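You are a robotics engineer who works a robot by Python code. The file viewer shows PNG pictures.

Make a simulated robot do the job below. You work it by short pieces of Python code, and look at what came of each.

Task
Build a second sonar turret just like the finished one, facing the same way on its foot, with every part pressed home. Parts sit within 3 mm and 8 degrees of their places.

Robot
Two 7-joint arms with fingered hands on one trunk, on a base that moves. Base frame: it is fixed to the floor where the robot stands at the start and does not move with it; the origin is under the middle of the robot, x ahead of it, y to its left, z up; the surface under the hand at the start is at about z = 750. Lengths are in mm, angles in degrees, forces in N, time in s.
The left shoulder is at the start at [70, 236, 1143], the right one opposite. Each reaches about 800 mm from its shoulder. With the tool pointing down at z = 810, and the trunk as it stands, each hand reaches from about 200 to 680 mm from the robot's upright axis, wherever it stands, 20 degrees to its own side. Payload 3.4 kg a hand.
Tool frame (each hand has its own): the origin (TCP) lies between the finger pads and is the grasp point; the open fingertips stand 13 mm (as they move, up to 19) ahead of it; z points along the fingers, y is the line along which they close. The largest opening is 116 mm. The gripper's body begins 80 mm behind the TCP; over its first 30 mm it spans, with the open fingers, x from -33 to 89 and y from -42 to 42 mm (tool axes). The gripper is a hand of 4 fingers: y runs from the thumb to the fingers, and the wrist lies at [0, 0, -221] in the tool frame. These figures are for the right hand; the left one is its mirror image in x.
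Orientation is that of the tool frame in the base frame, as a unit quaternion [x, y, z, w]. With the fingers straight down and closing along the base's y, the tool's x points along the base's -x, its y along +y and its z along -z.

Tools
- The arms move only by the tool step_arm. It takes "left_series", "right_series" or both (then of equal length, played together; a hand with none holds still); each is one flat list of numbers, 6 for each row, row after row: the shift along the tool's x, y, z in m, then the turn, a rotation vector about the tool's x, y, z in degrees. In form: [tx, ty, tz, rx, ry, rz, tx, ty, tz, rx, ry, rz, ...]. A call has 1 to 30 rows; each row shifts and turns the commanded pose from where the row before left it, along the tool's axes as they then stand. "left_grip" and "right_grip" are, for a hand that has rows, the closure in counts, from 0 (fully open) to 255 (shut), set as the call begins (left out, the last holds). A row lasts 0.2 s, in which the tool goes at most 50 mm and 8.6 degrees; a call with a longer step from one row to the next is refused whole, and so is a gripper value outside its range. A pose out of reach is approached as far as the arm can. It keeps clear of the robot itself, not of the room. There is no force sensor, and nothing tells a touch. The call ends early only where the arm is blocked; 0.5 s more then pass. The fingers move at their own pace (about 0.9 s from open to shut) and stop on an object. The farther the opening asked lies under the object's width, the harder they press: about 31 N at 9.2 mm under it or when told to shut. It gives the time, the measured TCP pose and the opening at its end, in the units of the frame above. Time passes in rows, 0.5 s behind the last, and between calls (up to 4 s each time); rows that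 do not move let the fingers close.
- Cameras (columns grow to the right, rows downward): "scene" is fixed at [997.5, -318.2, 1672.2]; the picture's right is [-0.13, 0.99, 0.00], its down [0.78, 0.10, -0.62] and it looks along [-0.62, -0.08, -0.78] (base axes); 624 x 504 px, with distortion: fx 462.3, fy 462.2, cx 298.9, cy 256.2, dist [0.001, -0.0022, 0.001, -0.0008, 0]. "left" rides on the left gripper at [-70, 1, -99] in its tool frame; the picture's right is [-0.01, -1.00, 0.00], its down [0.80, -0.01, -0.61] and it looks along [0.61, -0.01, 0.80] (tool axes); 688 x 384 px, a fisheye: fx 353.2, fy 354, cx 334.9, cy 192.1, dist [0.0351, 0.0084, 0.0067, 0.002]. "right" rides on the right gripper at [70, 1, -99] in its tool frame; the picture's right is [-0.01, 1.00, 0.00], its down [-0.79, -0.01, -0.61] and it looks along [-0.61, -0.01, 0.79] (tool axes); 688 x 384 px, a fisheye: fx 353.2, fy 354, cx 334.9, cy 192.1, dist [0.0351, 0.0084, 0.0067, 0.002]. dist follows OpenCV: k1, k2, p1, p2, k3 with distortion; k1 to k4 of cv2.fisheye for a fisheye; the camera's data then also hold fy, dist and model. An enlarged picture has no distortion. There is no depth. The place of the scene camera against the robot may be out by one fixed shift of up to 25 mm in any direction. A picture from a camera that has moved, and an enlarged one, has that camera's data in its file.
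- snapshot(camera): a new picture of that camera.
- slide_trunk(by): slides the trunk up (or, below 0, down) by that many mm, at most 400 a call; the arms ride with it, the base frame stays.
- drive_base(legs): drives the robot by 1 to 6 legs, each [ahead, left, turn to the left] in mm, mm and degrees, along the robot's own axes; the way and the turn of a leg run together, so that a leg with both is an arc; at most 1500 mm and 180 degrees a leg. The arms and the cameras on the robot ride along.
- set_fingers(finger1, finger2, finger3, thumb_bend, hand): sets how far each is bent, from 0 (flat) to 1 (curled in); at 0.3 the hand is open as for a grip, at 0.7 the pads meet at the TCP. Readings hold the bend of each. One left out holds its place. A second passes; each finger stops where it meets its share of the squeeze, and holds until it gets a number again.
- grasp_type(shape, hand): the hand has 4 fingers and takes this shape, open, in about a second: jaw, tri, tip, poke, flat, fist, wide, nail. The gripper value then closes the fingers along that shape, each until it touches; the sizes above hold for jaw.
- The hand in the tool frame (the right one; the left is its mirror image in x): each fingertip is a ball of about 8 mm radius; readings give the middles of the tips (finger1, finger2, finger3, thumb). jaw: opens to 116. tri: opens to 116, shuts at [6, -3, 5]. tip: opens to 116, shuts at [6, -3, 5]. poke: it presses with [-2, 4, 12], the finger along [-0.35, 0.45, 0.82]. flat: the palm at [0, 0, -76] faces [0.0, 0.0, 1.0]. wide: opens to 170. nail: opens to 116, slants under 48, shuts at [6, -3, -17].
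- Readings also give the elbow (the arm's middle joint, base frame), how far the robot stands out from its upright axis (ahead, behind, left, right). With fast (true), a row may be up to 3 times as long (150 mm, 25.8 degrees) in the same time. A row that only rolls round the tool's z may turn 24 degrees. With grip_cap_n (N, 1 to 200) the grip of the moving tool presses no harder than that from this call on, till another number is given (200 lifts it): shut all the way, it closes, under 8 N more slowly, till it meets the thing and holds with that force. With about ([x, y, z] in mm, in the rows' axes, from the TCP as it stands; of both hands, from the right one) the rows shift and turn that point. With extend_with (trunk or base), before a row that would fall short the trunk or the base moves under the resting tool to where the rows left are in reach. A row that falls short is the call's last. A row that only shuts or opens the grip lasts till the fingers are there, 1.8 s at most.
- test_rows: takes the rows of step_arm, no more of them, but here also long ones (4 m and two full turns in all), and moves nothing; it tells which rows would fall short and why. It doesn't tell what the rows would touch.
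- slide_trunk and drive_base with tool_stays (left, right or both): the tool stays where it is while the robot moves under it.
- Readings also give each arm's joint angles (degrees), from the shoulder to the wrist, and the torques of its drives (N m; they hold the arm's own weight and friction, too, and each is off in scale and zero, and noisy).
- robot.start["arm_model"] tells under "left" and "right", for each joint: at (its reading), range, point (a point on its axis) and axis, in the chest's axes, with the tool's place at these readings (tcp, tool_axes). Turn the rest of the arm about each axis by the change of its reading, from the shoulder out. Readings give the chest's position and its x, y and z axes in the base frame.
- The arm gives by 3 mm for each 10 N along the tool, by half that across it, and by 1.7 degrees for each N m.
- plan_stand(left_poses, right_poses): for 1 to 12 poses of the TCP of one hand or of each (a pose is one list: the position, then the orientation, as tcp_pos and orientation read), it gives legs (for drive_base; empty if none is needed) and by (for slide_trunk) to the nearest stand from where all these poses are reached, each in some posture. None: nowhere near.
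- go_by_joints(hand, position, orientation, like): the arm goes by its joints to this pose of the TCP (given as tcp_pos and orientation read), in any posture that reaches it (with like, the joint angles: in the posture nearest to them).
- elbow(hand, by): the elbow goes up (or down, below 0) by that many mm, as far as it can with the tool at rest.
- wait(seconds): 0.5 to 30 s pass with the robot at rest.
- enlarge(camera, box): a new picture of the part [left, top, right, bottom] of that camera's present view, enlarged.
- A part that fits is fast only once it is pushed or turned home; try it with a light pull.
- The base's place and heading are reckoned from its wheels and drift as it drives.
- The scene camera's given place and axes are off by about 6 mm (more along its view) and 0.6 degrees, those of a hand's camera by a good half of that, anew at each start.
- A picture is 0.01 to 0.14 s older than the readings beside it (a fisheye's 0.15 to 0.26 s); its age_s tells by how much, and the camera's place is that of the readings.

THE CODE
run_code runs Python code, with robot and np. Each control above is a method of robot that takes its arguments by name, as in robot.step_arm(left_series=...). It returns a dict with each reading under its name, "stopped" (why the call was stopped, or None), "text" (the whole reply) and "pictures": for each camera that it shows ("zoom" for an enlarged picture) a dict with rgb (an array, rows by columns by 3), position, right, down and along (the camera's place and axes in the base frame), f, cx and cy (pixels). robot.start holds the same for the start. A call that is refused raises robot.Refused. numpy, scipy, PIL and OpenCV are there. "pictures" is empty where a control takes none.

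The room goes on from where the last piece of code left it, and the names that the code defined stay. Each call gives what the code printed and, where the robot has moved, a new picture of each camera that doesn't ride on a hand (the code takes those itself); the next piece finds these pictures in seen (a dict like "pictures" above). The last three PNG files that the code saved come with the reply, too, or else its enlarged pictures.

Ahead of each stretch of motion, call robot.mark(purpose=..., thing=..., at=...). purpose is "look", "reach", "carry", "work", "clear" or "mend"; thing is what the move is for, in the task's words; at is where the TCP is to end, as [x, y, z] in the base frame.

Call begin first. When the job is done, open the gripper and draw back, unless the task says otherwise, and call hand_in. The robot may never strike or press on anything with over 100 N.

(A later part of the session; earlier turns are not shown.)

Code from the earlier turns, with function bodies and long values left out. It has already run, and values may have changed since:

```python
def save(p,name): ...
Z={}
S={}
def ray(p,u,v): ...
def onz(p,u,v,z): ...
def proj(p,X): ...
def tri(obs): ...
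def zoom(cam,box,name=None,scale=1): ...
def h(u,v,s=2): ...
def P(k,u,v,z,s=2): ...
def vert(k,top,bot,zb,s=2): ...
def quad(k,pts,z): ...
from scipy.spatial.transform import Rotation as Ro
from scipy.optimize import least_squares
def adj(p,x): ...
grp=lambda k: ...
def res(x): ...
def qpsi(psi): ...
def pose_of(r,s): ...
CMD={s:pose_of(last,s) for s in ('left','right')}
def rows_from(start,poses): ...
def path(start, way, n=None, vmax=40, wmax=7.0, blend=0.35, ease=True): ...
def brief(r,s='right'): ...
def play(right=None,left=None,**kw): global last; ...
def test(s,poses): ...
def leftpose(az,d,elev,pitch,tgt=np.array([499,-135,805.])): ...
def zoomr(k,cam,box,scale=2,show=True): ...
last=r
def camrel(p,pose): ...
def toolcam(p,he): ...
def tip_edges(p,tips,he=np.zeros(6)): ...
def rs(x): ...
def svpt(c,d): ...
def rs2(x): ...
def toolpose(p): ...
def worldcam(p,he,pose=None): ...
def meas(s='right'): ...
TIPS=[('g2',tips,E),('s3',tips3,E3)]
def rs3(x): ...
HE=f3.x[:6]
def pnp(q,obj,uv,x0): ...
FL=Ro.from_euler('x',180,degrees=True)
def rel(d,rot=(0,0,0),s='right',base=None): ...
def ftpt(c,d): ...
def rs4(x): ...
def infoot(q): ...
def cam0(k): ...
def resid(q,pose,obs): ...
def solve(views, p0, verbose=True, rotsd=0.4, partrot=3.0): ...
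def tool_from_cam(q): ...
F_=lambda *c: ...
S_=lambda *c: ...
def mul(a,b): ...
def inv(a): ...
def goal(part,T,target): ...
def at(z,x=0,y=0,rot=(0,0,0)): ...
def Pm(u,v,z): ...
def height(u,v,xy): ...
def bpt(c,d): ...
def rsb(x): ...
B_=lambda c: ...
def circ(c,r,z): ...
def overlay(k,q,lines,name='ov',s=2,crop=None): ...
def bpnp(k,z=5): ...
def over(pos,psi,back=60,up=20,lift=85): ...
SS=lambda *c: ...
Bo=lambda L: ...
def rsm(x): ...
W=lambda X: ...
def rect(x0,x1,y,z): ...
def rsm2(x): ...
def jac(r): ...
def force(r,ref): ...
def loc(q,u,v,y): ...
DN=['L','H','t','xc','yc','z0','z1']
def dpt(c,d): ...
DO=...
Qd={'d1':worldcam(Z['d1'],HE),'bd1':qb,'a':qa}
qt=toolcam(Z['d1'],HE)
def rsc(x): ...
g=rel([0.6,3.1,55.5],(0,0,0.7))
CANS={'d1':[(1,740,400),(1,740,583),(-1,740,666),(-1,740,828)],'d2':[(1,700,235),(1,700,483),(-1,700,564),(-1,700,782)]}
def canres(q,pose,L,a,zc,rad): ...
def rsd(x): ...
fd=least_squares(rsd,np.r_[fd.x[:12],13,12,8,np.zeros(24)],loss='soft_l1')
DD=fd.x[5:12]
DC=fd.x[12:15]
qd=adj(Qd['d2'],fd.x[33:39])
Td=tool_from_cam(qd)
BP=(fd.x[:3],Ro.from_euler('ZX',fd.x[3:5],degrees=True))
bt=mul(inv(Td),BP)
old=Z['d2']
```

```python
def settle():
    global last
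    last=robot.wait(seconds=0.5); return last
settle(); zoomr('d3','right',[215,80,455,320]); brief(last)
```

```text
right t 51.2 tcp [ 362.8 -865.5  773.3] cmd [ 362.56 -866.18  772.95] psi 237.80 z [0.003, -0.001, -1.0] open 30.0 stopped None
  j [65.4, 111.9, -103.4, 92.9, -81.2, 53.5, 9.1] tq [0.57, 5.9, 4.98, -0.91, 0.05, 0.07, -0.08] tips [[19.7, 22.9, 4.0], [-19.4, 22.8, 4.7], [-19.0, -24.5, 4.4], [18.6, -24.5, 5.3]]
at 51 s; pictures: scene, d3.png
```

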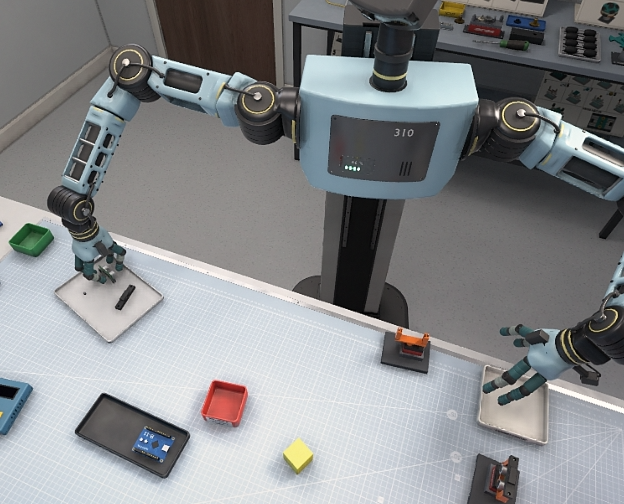

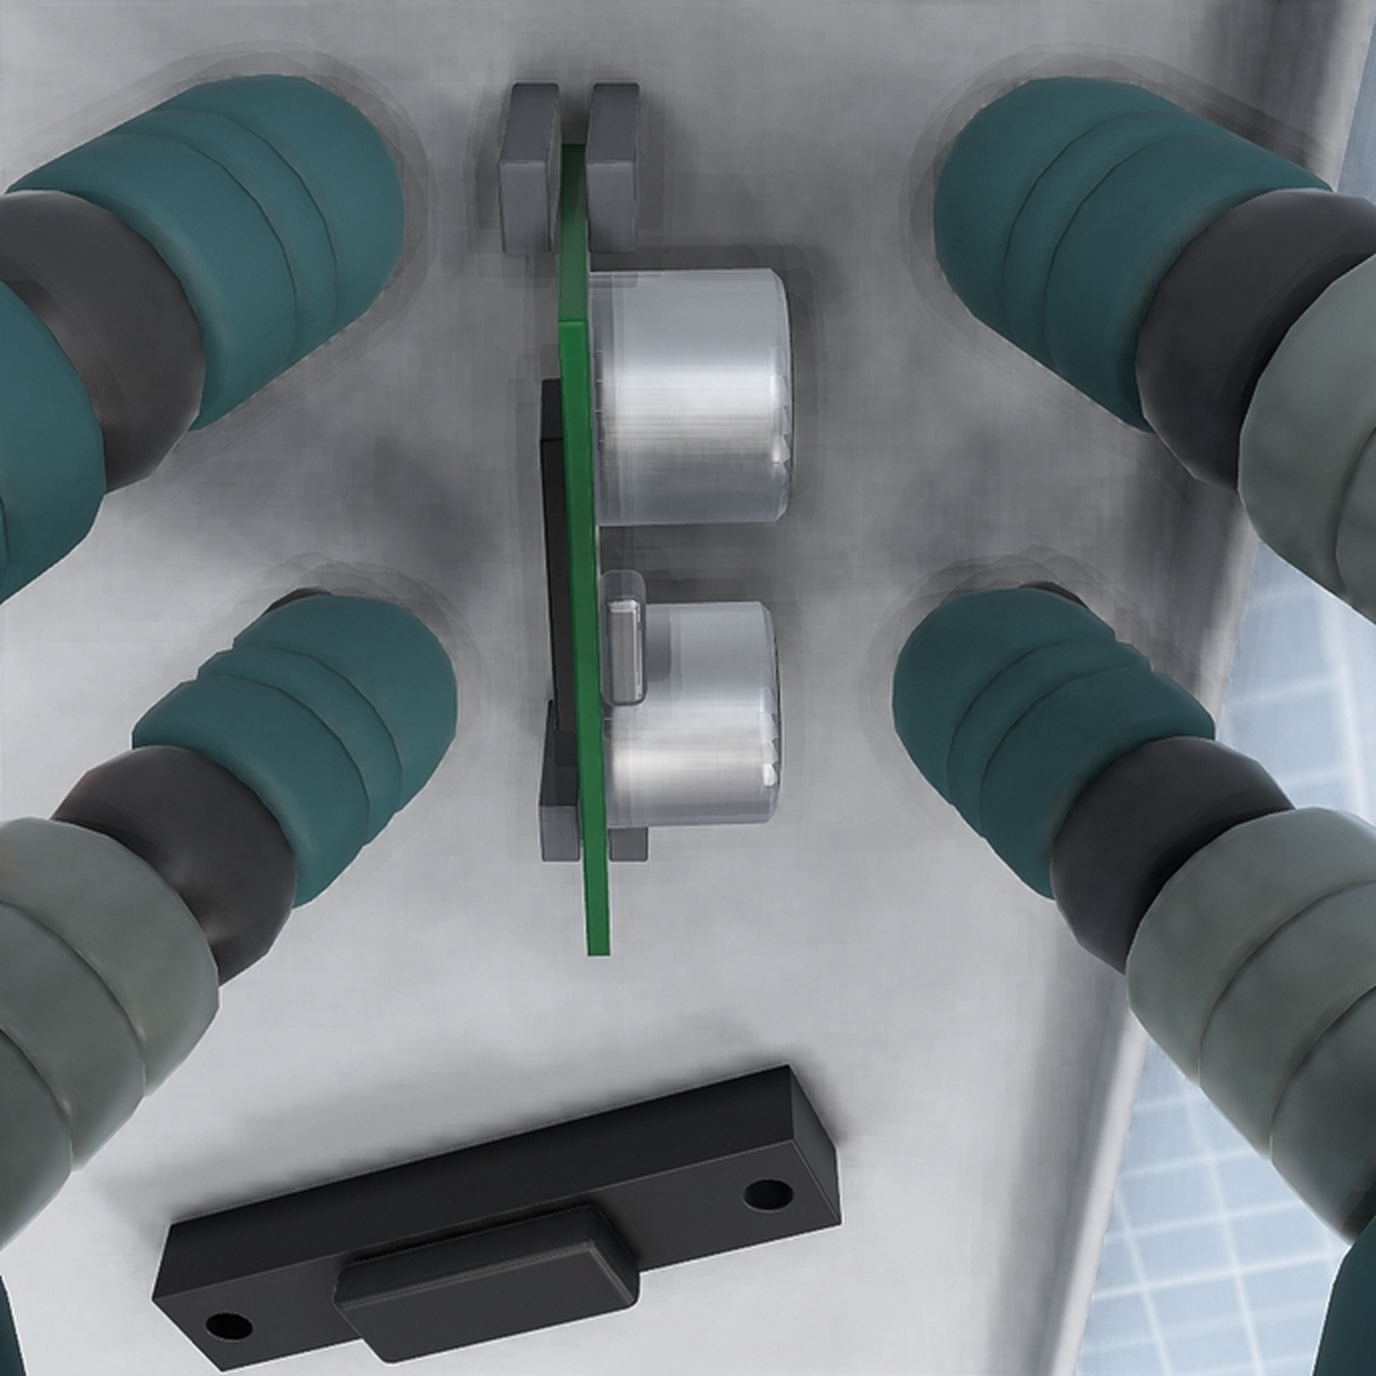

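```python
del DO['d2'],CANS['d2']
DO['d3']=[('L t H',559,321),('L -t H',586,321),('-L t H',588,955),('-L -t H',610,955),('L t 0',562,144),('L -t 0',585,144),('xc yc z1',540,439),('xc yc z0',542,380),('-xc yc z1',556,730)]
CANS['d3']=[(1,700,270),(1,700,523),(-1,700,602),(-1,700,824)]
Qd['d3']=worldcam(Z['d3'],HE)
fd=least_squares(rsd,np.r_[fd.x[:15],np.zeros(24)],loss='soft_l1')
DD=fd.x[5:12]; DC=fd.x[12:15]; print(fd.x[:5],dict(zip(DN,np.round(DD,2))),DC,fd.x[15:].reshape(4,6)); print(np.abs(fd.fun).max())
qd=adj(Qd['d3'],fd.x[33:39]); Td=tool_from_cam(qd); BP=(fd.x[:3],Ro.from_euler('ZX',fd.x[3:5],degrees=True))
bt=mul(inv(Td),BP); print('board in tool',bt[0],(bt[1]*FL.inv()).as_rotvec(degrees=True))
print('pinch point in tool',bt[0]+bt[1].apply([-10,-5.2,DC[1]]))
# fingertip balls, from three openings
tips4=np.array([[19,23.4,4.5],[-19,23.4,4.5],[-19,-23.4,4.5],[19,-23.4,4.5]],float); E4=tip_edges(Z['d3'],tips4,HE)
Z['g0']=S['right']
def rt(x,sets):
    he=np.r_[x[:3],HE[3:]]; r=[]
    for i,(k,tp,EE) in enumerate(sets):
        q=toolcam(Z[k],he)
        for T_,e in zip(tp,EE):
            for u,v in e:
                o,dd=ray(q,u,v); r.append((np.linalg.norm(np.cross(dd,T_+[0,np.sign(T_[1])*x[4+i],0]-o))-x[3])/0.3)
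    return np.r_[r,x[4:]/0.3]
sets=TIPS+[('d3',tips4,E4)]
ft=least_squares(lambda x:rt(x,sets),np.r_[HE[:3],8,0,0,0],loss='soft_l1'); print(ft.x,np.std(ft.fun)*0.3,np.sqrt(np.diag(np.linalg.inv(ft.jac.T@ft.jac))),HE)
overlay('d3',toolcam(Z['d3'],HE),[(np.array([T_+[0,0,-.3],T_+[0,0,.3]]),(255,0,0)) for T_ in tips4]+[(bt[0]+bt[1].apply(np.array([[-10,-20,DC[1]],[-10,10,DC[1]]])),(255,0,255)),(np.array([[-19,-25,4.4],[-19,25,4.4]]),(255,255,0))])
```

```text
[ 371.13 -862.15  755.1   237.6     2.24] {'L': np.float64(24.9), 'H': np.float64(24.25), 't': np.float64(0.78), 'xc': np.float64(11.89), 'yc': np.float64(2.46), 'z0': np.float64(7.8), 'z1': np.float64(15.02)} [12.95 12.18  7.95] [[-0.29 -0.37  0.12 -0.06  0.1   0.17]
 [-2.42  0.84  0.53 -0.12  0.09 -0.09]
 [ 0.13 -0.   -0.06 -0.1  -0.08 -0.3 ]
 [ 0.77  0.18 -0.22  0.36 -0.03  0.21]]
2.908801861376235
board in tool [-7.31 -6.5  17.56] [2.38 0.25 0.55]
pinch point in tool [-17.41  -0.9    5.65]
[-2.48  0.77 -2.75  7.88  0.8  -1.96  0.38] 1.0865992693900832 [0.21 0.04 0.3  0.15 0.2  0.17 0.17] [-4.2   0.64  0.01 -0.11  0.33  0.  ]
at 51 s; pictures: ov.png
```

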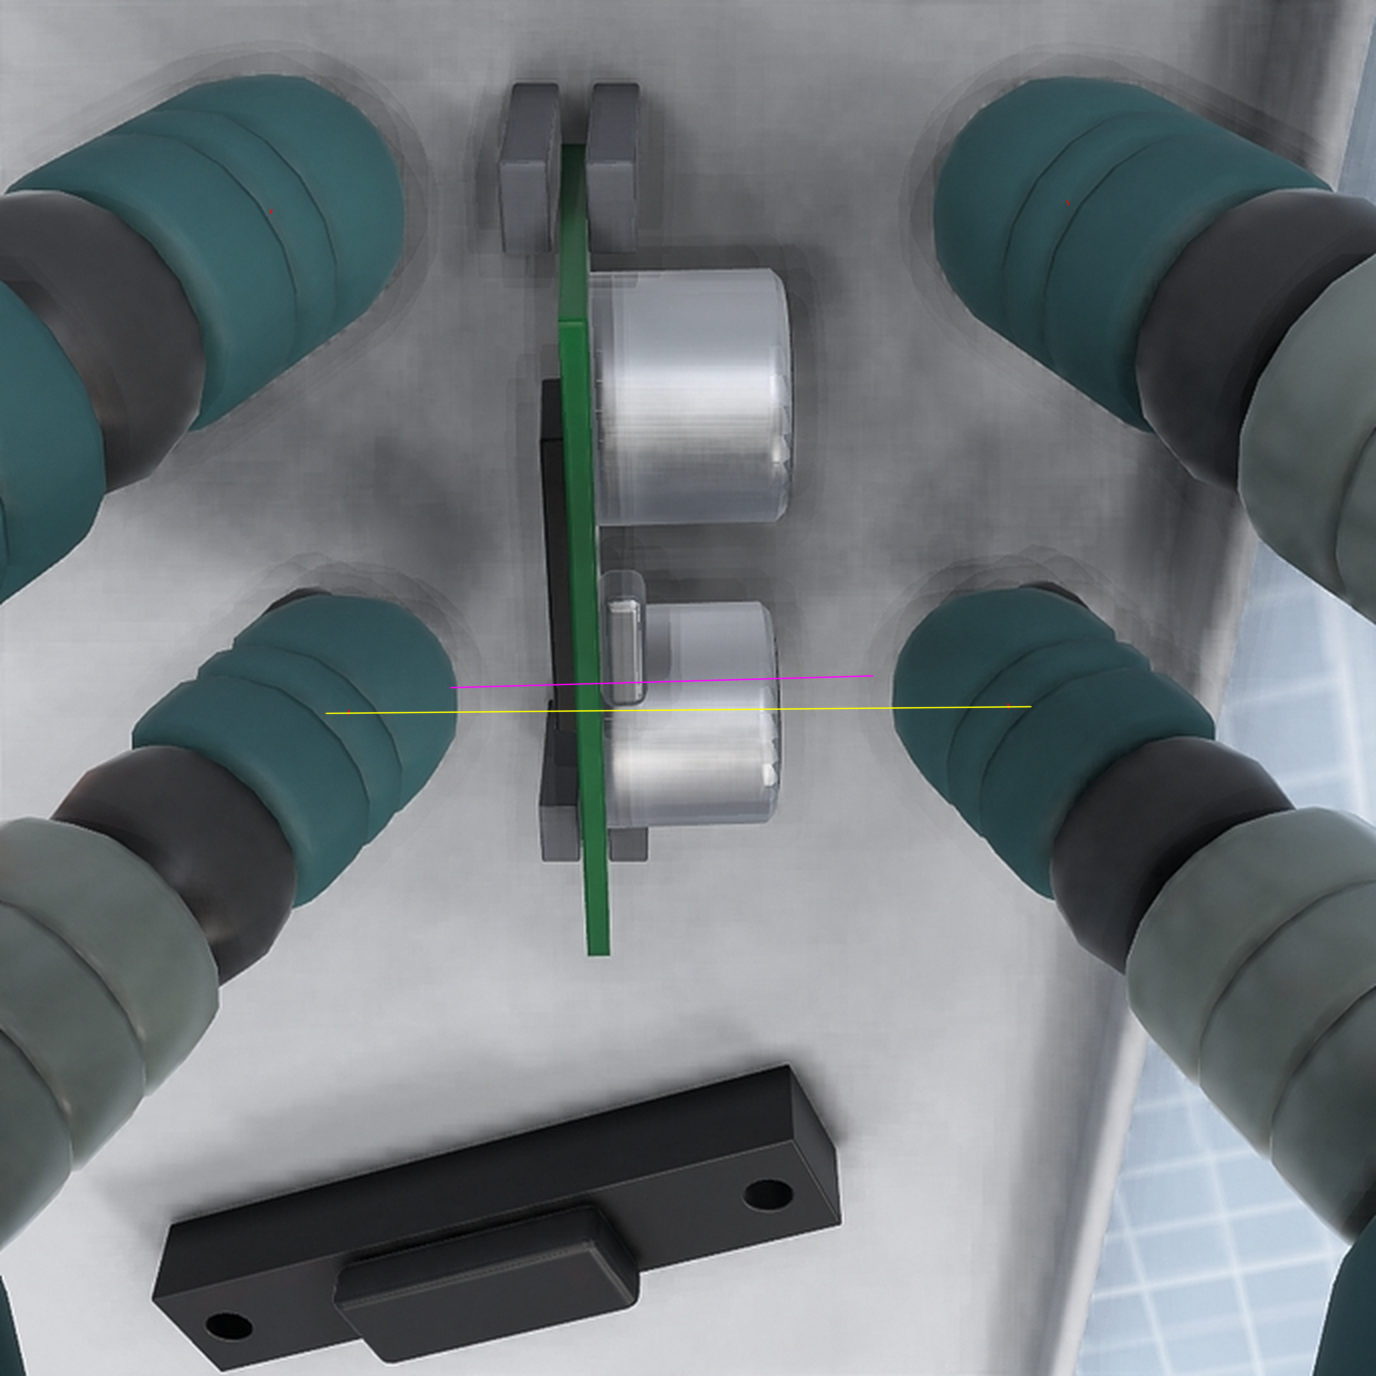

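```python
HE=np.r_[-3.0,0.72,-1.9,HE[3:]]
play(right=[rel([2.3,-0.9,0],(0,0,0.4))])
r=robot.set_fingers(finger2=0.72,finger3=0.72,hand='right'); last=r; brief(r); print(r['right_bend'])
settle(); zoomr('d4','right',[215,80,455,320]); brief(last)
```

```text
right t 51.8 tcp [ 361.4 -868.4  772.3] cmd [ 362.08 -868.61  772.95] psi 237.23 z [-0.001, -0.003, -1.0] open 30.0 stopped None
  j [65.4, 111.5, -103.5, 92.1, -80.7, 53.6, 8.9] tq [1.01, 5.11, 4.92, -1.32, 0.1, 0.08, -0.09] tips [[19.7, 22.9, 4.0], [-19.4, 22.8, 4.7], [-19.0, -24.5, 4.4], [18.6, -24.5, 5.3]]
right t 52.6 tcp [ 361.2 -868.3  772.7] cmd [ 362.08 -868.61  772.95] psi 237.23 z [-0.001, -0.003, -1.0] open 32.2 stopped None
  j [65.5, 111.6, -103.4, 92.1, -80.7, 53.6, 8.9] tq [0.8, 5.49, 4.61, -0.83, 0.14, 0.07, -0.1] tips [[19.7, 22.9, 4.0], [-19.2, 12.5, 5.3], [-19.1, -13.8, 5.8], [18.6, -24.5, 5.3]]
[0.59, 0.66, 0.66, 0.6]
right t 53.1 tcp [ 361.3 -868.3  772.7] cmd [ 362.08 -868.61  772.95] psi 237.23 z [0.002, -0.004, -1.0] open 32.2 stopped None
  j [65.5, 111.6, -103.4, 92.1, -80.7, 53.6, 8.9] tq [0.32, 5.16, 4.34, -0.78, 0.08, 0.17, -0.08] tips [[19.7, 22.9, 4.0], [-19.2, 12.5, 5.3], [-19.3, -12.7, 5.7], [18.6, -24.5, 5.3]]
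at 53 s; pictures: scene, d4.png
```

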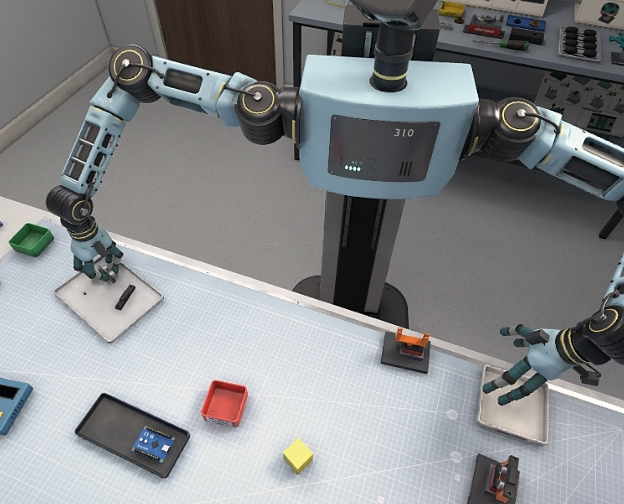

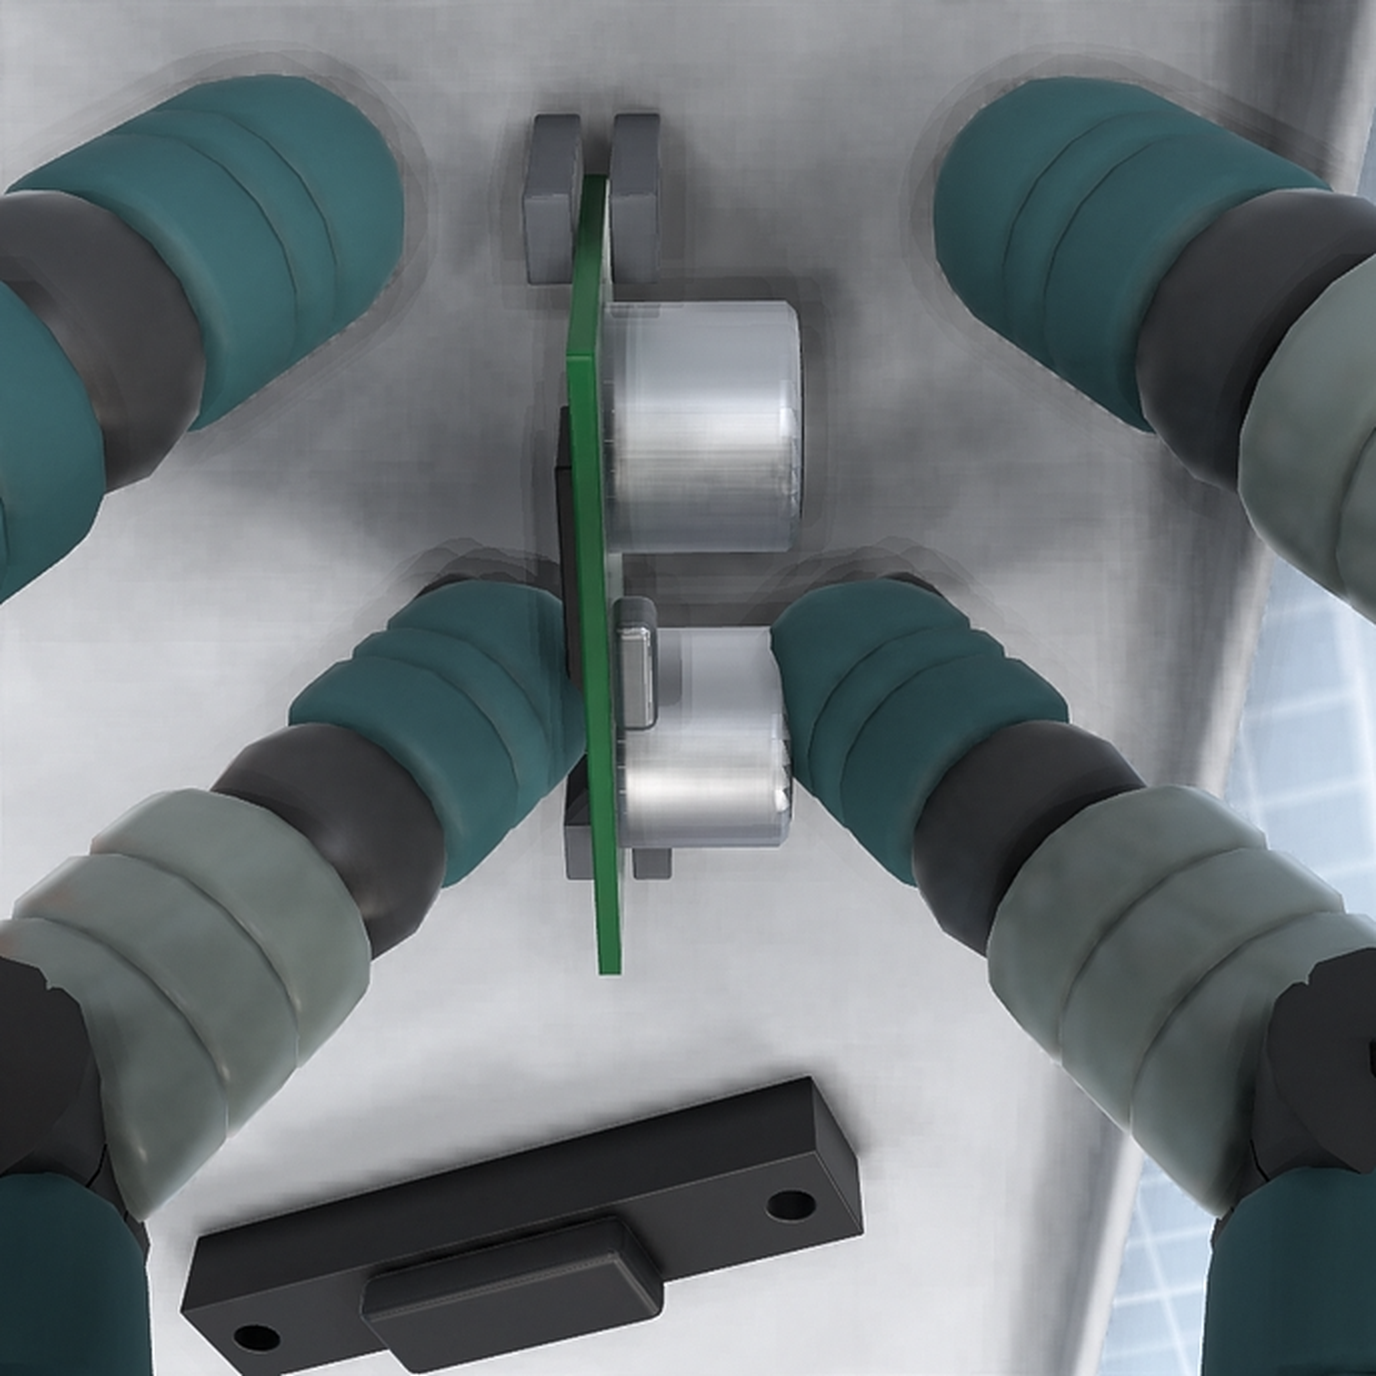

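```python
robot.mark(purpose='carry',thing='sonar board',at=[494,-148,835])
p0,R0=CMD['right']
pp=[(p0+[0,0,z],R0) for z in (5,14,28)]
pp+=path(pp[-1],[(p0+[0,0,85],R0),([480,-560,890],qpsi(248)),([492,-200,895],qpsi(262.2)),([494.3,-148.4,876],qpsi(262.2))],vmax=43,blend=0.45)[0:]
print(len(pp)); test('right',pp)
```

```text
24
every row is in reach
right fingertips at the last pose, as now bent (base frame): [[468.0, -164.0, 870.0], [483.0, -128.0, 868.0], [509.0, -132.0, 868.0], [515.0, -171.0, 870.0]]
at 53 s; pictures: scene
```

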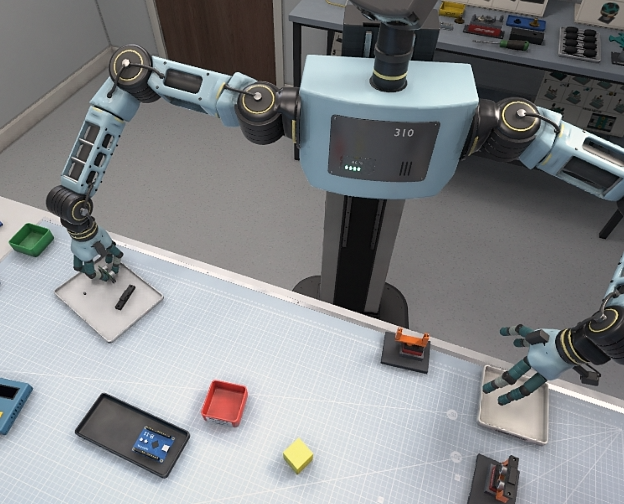

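```python
r=play(right=pp); settle(); brief(last)
zoomr('d5','right',[235,50,435,290]); zoomr('l11','left',[275,175,405,320])
```

```text
right t 59.3 tcp [ 492.5 -148.4  874.4] cmd [ 494.3 -148.4  876. ] psi 262.13 z [0.004, -0.005, -1.0] open 32.3 stopped None
  j [74.3, 0.5, -84.5, 96.1, -105.5, 97.0, 101.5] tq [9.29, -1.77, 5.67, 1.37, -0.01, 0.02, -0.09] tips [[19.7, 22.9, 4.0], [-19.2, 12.5, 5.3], [-19.3, -12.7, 5.7], [18.6, -24.5, 5.3]]
right t 59.8 tcp [ 493.9 -148.5  872.8] cmd [ 494.3 -148.4  876. ] psi 262.13 z [0.004, -0.005, -1.0] open 32.3 stopped None
  j [74.2, 0.5, -84.6, 96.0, -105.5, 97.0, 101.5] tq [9.74, -1.86, 5.89, 1.64, 0.07, 0.1, -0.08] tips [[19.7, 22.9, 4.0], [-19.2, 12.5, 5.3], [-19.3, -12.7, 5.7], [18.6, -24.5, 5.3]]
at 60 s; pictures: scene, d5.png, l11.png
```

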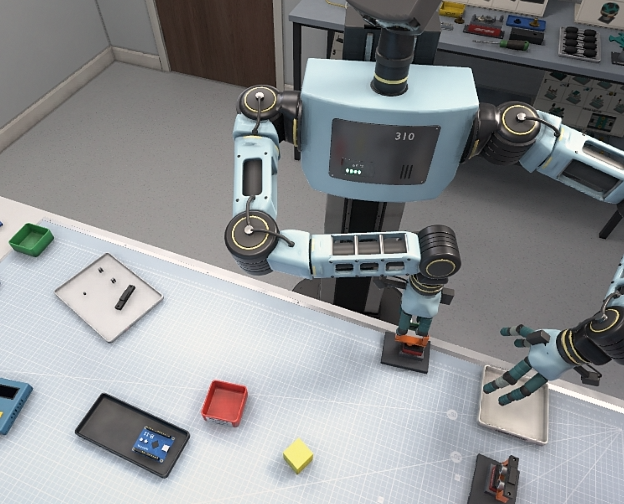

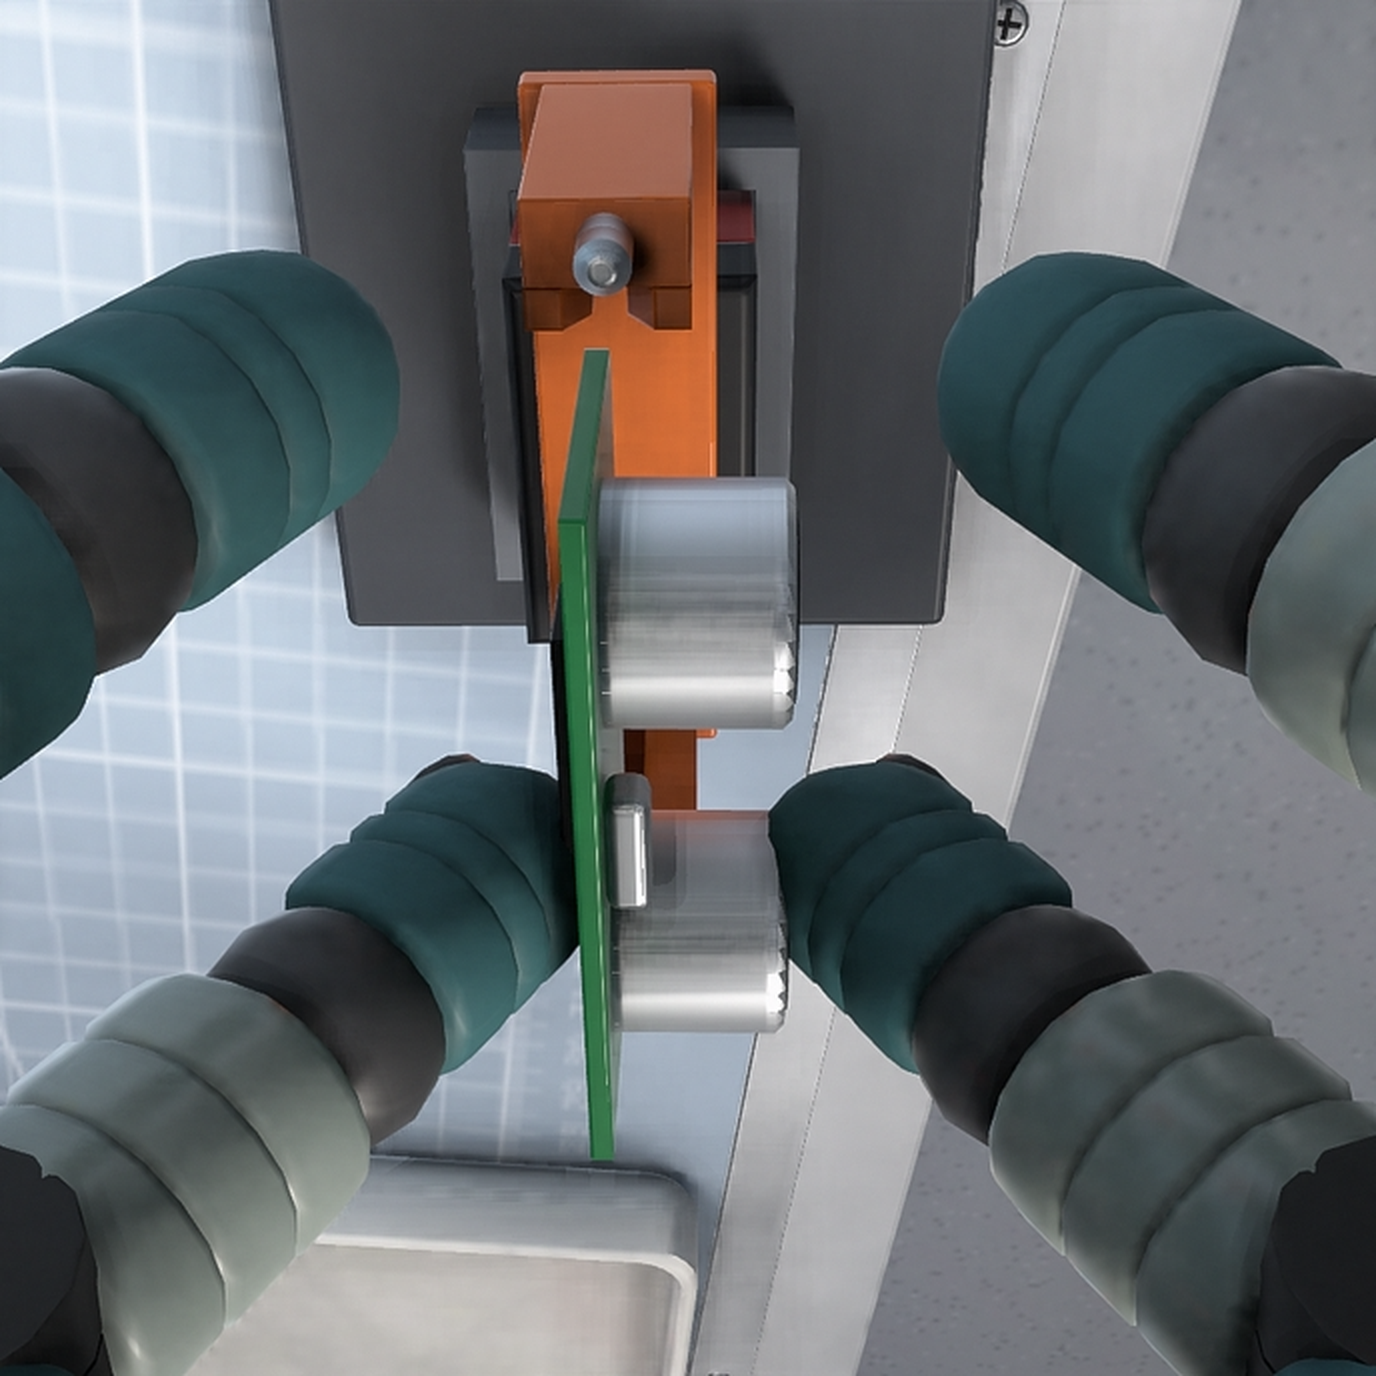

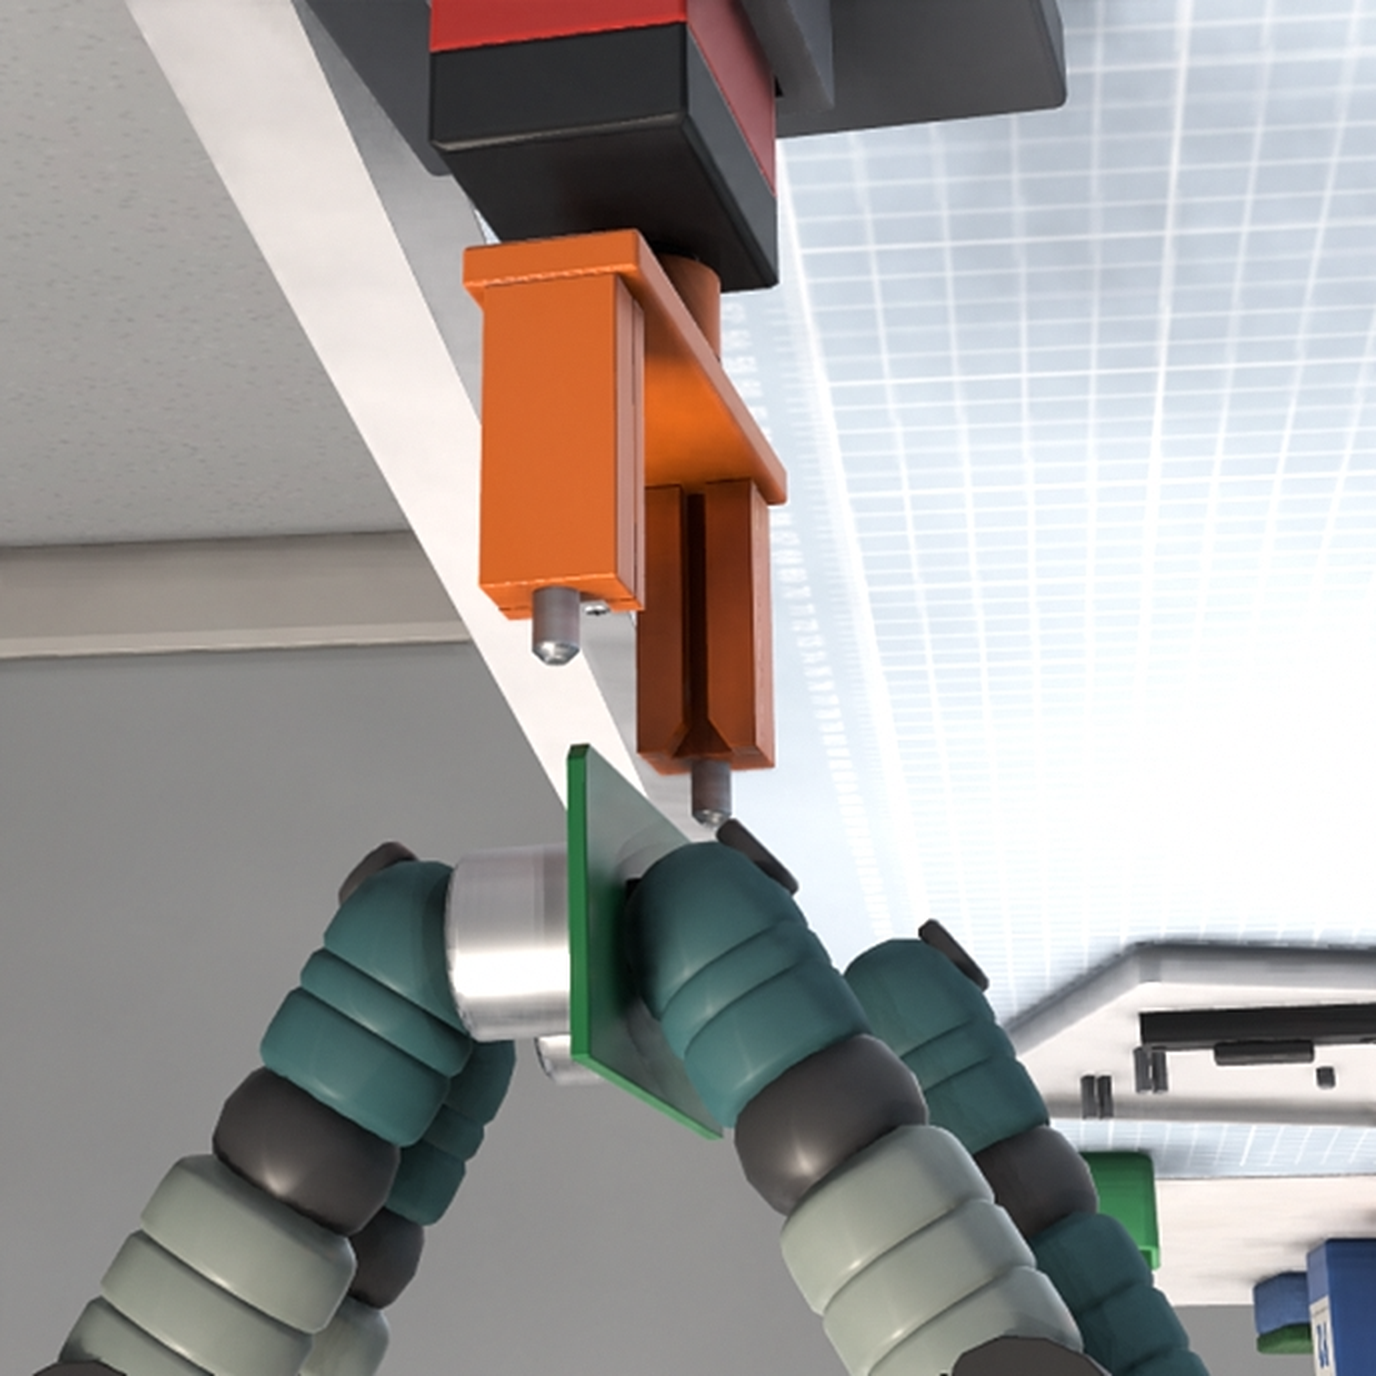

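```python
zoomr('l12','left',[305,222,365,300]); zoomr('l13','left',[270,135,400,275])
```

```text
at 60 s; pictures: l12.png, l13.png
```

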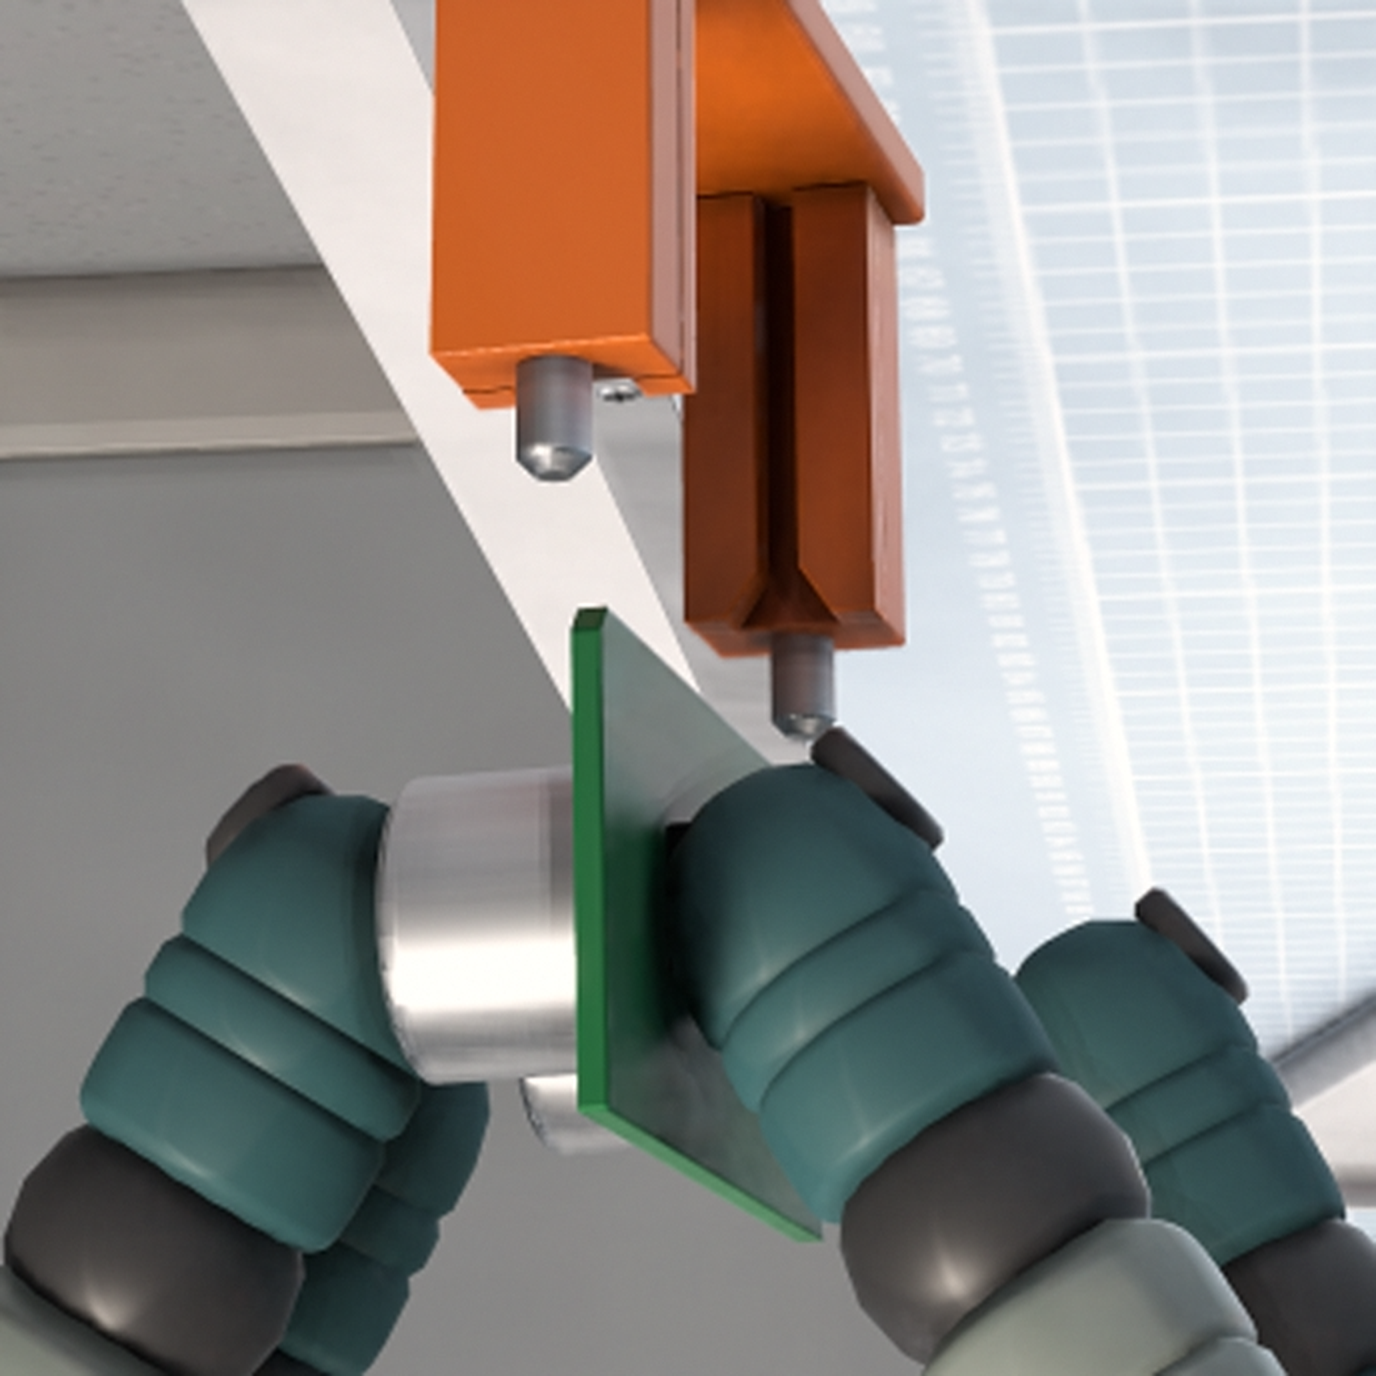

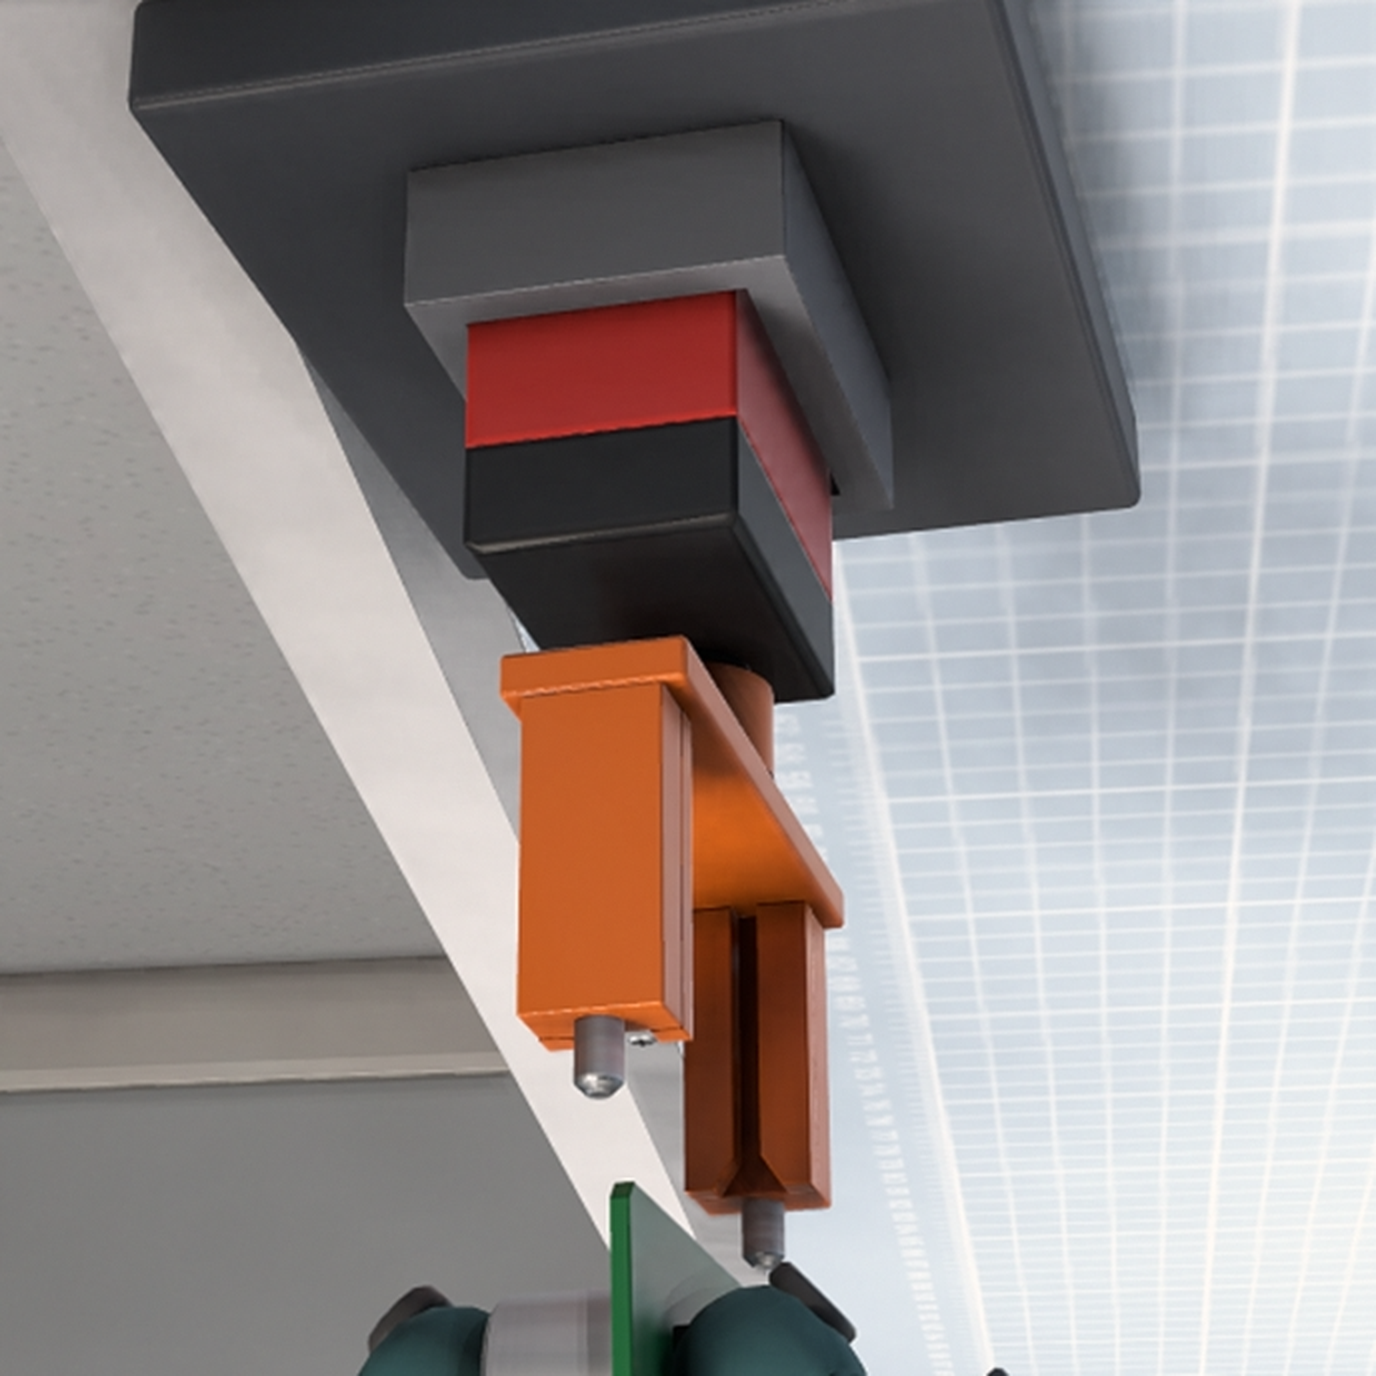

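```python
D_=lambda c:dpt(c,DD); Do=lambda L:[(D_(c),u,v) for c,u,v in L]
def solve2(obs,init,extra=None,verbose=True):
    # obs: list of (picture key, camera name, object name or None, observations); poses in the foot frame
    cn=sorted({o[1] for o in obs}); on=list(init); Q={o[0]:cam0(o[0]) for o in obs}; n0=6*len(on)
    def unpack(x):
        poses={n:(x[6*i:6*i+3],Ro.from_rotvec(x[6*i+3:6*i+6],degrees=True)) for i,n in enumerate(on)}
        cams={k:adj(Q[k],x[n0+6*cn.index(c):n0+6*cn.index(c)+6]) for k,c,_,_ in obs}; return poses,cams
    def F(x):
        poses,cams=unpack(x); r=[]
        for k,c,n,O in obs: r+=resid(cams[k],poses.get(n),O)
        r=list(np.array(r)/0.6)
        if extra: r+=extra(poses,cams)
        for i in range(len(cn)): r+=list(x[n0+6*i:n0+6*i+3]/4)+list(x[n0+6*i+3:n0+6*i+6]/0.4)
        for i in range(len(on)): r+=list(x[6*i+3:6*i+6]/4)
        return np.array(r)
    x0=np.r_[np.concatenate([np.r_[init[n],0,0,0] for n in on]),np.zeros(6*len(cn))]
    f=least_squares(F,x0,loss='soft_l1',f_scale=1.5); sd=np.sqrt(np.diag(np.linalg.inv(f.jac.T@f.jac)))
    if verbose:
        for i,n in enumerate(on): print(n,f.x[6*i:6*i+6],'sd',sd[6*i:6*i+6])
        print(' cam',f.x[n0:].reshape(-1,6)); print(' res',np.round(f.fun[:-6*len(cn)-3*len(on)]*0.6,1))
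    return unpack(f.x)
LSOCK=[(F_('o',-1,-1),404,304),(F_('o',-1,1),783,254),(F_('o',1,1),893,508),(F_('i',-1,-1),465,324),(F_('i',-1,1),746,289),(F_('ob',-1,-1),408,171),(F_('ob',-1,1),780,120)]
LBR13=Bo([('-xo -w H',517,1016),('-xo w H',664,1002),('-xi w H',693,1039),('-xo -w 0',523,698),('-xo w 0',662,685),('-xp 0 Hp',599,1094),('xp 0 Hp',763,1266),('xi -w H',685,1192),('xi ws 0',757,905),('xi -ws 0',731,907),('xi w 0',805,900),('xo w H',831,1206)])
LBR12=Bo([('-xo -w H',431,353),('-xo w H',649,334),('-xi w H',695,391),('-xi -w H',477,409),('-xp 0 Hp',554,474),('xp 0 Hp',803,735),('xi -w H',685,622),('xi ws 0',793,189),('xi -ws 0',754,194),('xi w 0',866,182),('xo w H',906,643),('xi w H',873,612)])
obs=[('d5','r',None,[(F_('o',1,1),464,150),(F_('o',1,-1),799,148),(F_('ob',1,1),475,108),(F_('ob',1,-1),792,107),(F_('o',-1,1),497,581)]),
     ('d5','r','br',Bo([('xo w H',518,200),('xo -w H',691,198),('xm w H',524,289),('xm -w H',692,287),('xi w H',528,330),('xi -w H',692,329),('xi wc H',565,330),('xi -wc H',656,329),('xo w 0',541,84),('xo -w 0',692,83),('xp 0 Hp',601,273),('-Lp -Wp 0',716,738)])),
     ('d5','r','bd',Do([('L t H',558,521),('L -t H',584,521),('-L t H',591,1160),('-L -t H',613,1160),('L t 0',585,350),('L -t 0',608,350)])),
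     ('l13','l',None,LSOCK),('l13','l','br',LBR13),('l12','l','br',LBR12),
     ('l12','l','bd',Do([('-L -t 0',572,631),('-L t 0',603,628),('-L -t H',578,1108),('-L t H',607,1105),('L t H',823,1239),('L -t H',799,1241)]))]
ex=lambda P_,C_:list(np.array(canres(C_['d5'],P_['bd'],[(1,700,478),(1,700,728),(-1,700,811),(-1,700,1032)],*DC))/0.1)
PO,cams=solve2(obs,{'br':[10,0,37],'bd':[10,0,78]},ex)
relb=mul(inv(PO['br']),PO['bd']); print('board in bracket',relb[0],relb[1].as_rotvec(degrees=True))
T=tool_from_cam(cams['d5']); print('tool',T[0],(T[1]*FL.inv()).as_rotvec(degrees=True)); bt=mul(inv(T),PO['bd']); print('board in tool',bt[0])
o,d=ray(cams['l12'],*h(607,606)); o,d=PO['bd'][1].inv().apply(o-PO['bd'][0]),PO['bd'][1].inv().apply(d); print('chamfer end',[o+d*(xx-o[0])/d[0] for xx in (-23.9,-23.4,-22.9)])
```

```text
br [ 9.73 -0.32 36.77  0.02 -0.08  0.11] sd [0.14 0.13 0.12 0.18 0.17 0.1 ]
bd [10.91  0.02 76.3  -0.76  0.72 -0.01] sd [0.25 0.23 0.15 0.19 0.18 0.11]
 cam [[ 1.38  1.81 -1.43  0.15 -0.17 -0.05]
 [ 2.16  1.25 -2.24 -0.04  0.28  0.37]]
 res [-0.1 -0.3 -0.2 -0.3  0.6  0.3  0.4 -0.3  0.   0.8  0.1  0.3  0.   0.6 -0.2 -0.4 -0.2 -0.1 -0.9 -0.2  0.  -0.3 -0.8 -0.3 -0.5 -0.2  1.   0.3 -0.4
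  0.2  0.9 -0.4 -0.2  1.3 -0.1  0.7  1.2  0.7  0.  -0.1  0.1 -0.  -0.4 -0.2  0.1 -0.2 -0.4  0.8  0.2  1.1  0.6  0.4  0.2 -0.3 -0.2 -0.7 -0.1 -0.4
  0.4 -0.7  0.  -0.  -0.4  1.  -0.5 -0.1 -0.1 -0.   0.4 -0.8 -0.  -0.2  0.7  0.3  0.3 -0.5  0.4  0.8  0.1  1.   0.   1.2  0.3  0.7 -0.6  1.1  0.7
  1.5 -0.5 -0.7  1.2 -1.2 -0.3 -0.8  0.1 -0.8 -0.4 -1.3  0.2  0.5 -0.5 -0.2 -0.7  0.9 -0.7  0.5  0.1 -2.9  0.2 -0.4 -0.7 -0.1  0.   0.3  0.7  0.8
  0.8 -0.1 -0.3 -0.4 -0.5 -0.3 -0.9  0.2]
board in bracket [ 1.23  0.35 39.53] [-0.78  0.8  -0.12]
tool [19.53 -4.87 92.79] [ 0.25 -0.09  0.22]
board in tool [-8.62 -4.85 16.5 ]
chamfer end [array([-23.9 ,   0.83,  -1.36]), array([-23.4 ,   0.7 ,  -1.49]), array([-22.9 ,   0.57,  -1.63])]
at 60 s; pictures: none, as the robot has not moved
```

```python
BR=PO['br']; part=PO['bd']; BASE=CMD['right']
def atb(z,x=0,y=0,rot=(0,0,0)):
    D=mul(mul(BR,(np.array([x,y,z],float),Ro.from_rotvec(rot,degrees=True))),inv(part)); return mul(BASE,mul(inv(T),mul(D,T)))
r=play(right=path(CMD['right'],[atb(30.5)],n=2)); settle()
zoomr('d6','right',[235,50,435,290]); zoomr('l14','left',[305,222,365,300])
```

```text
right t 60.6 tcp [ 493.9 -147.8  864.7] cmd [ 493.91 -146.88  867.03] psi 262.13 z [0.013, -0.018, -1.0] open 32.3 stopped None
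  j [73.8, 0.0, -85.8, 95.6, -106.6, 96.4, 101.8] tq [9.38, -1.11, 5.8, 2.01, 0.02, 0.03, -0.04] tips [[19.7, 22.9, 4.0], [-19.2, 12.5, 5.3], [-19.3, -12.7, 5.7], [18.6, -24.5, 5.3]]
at 61 s; pictures: scene, d6.png, l14.png
```

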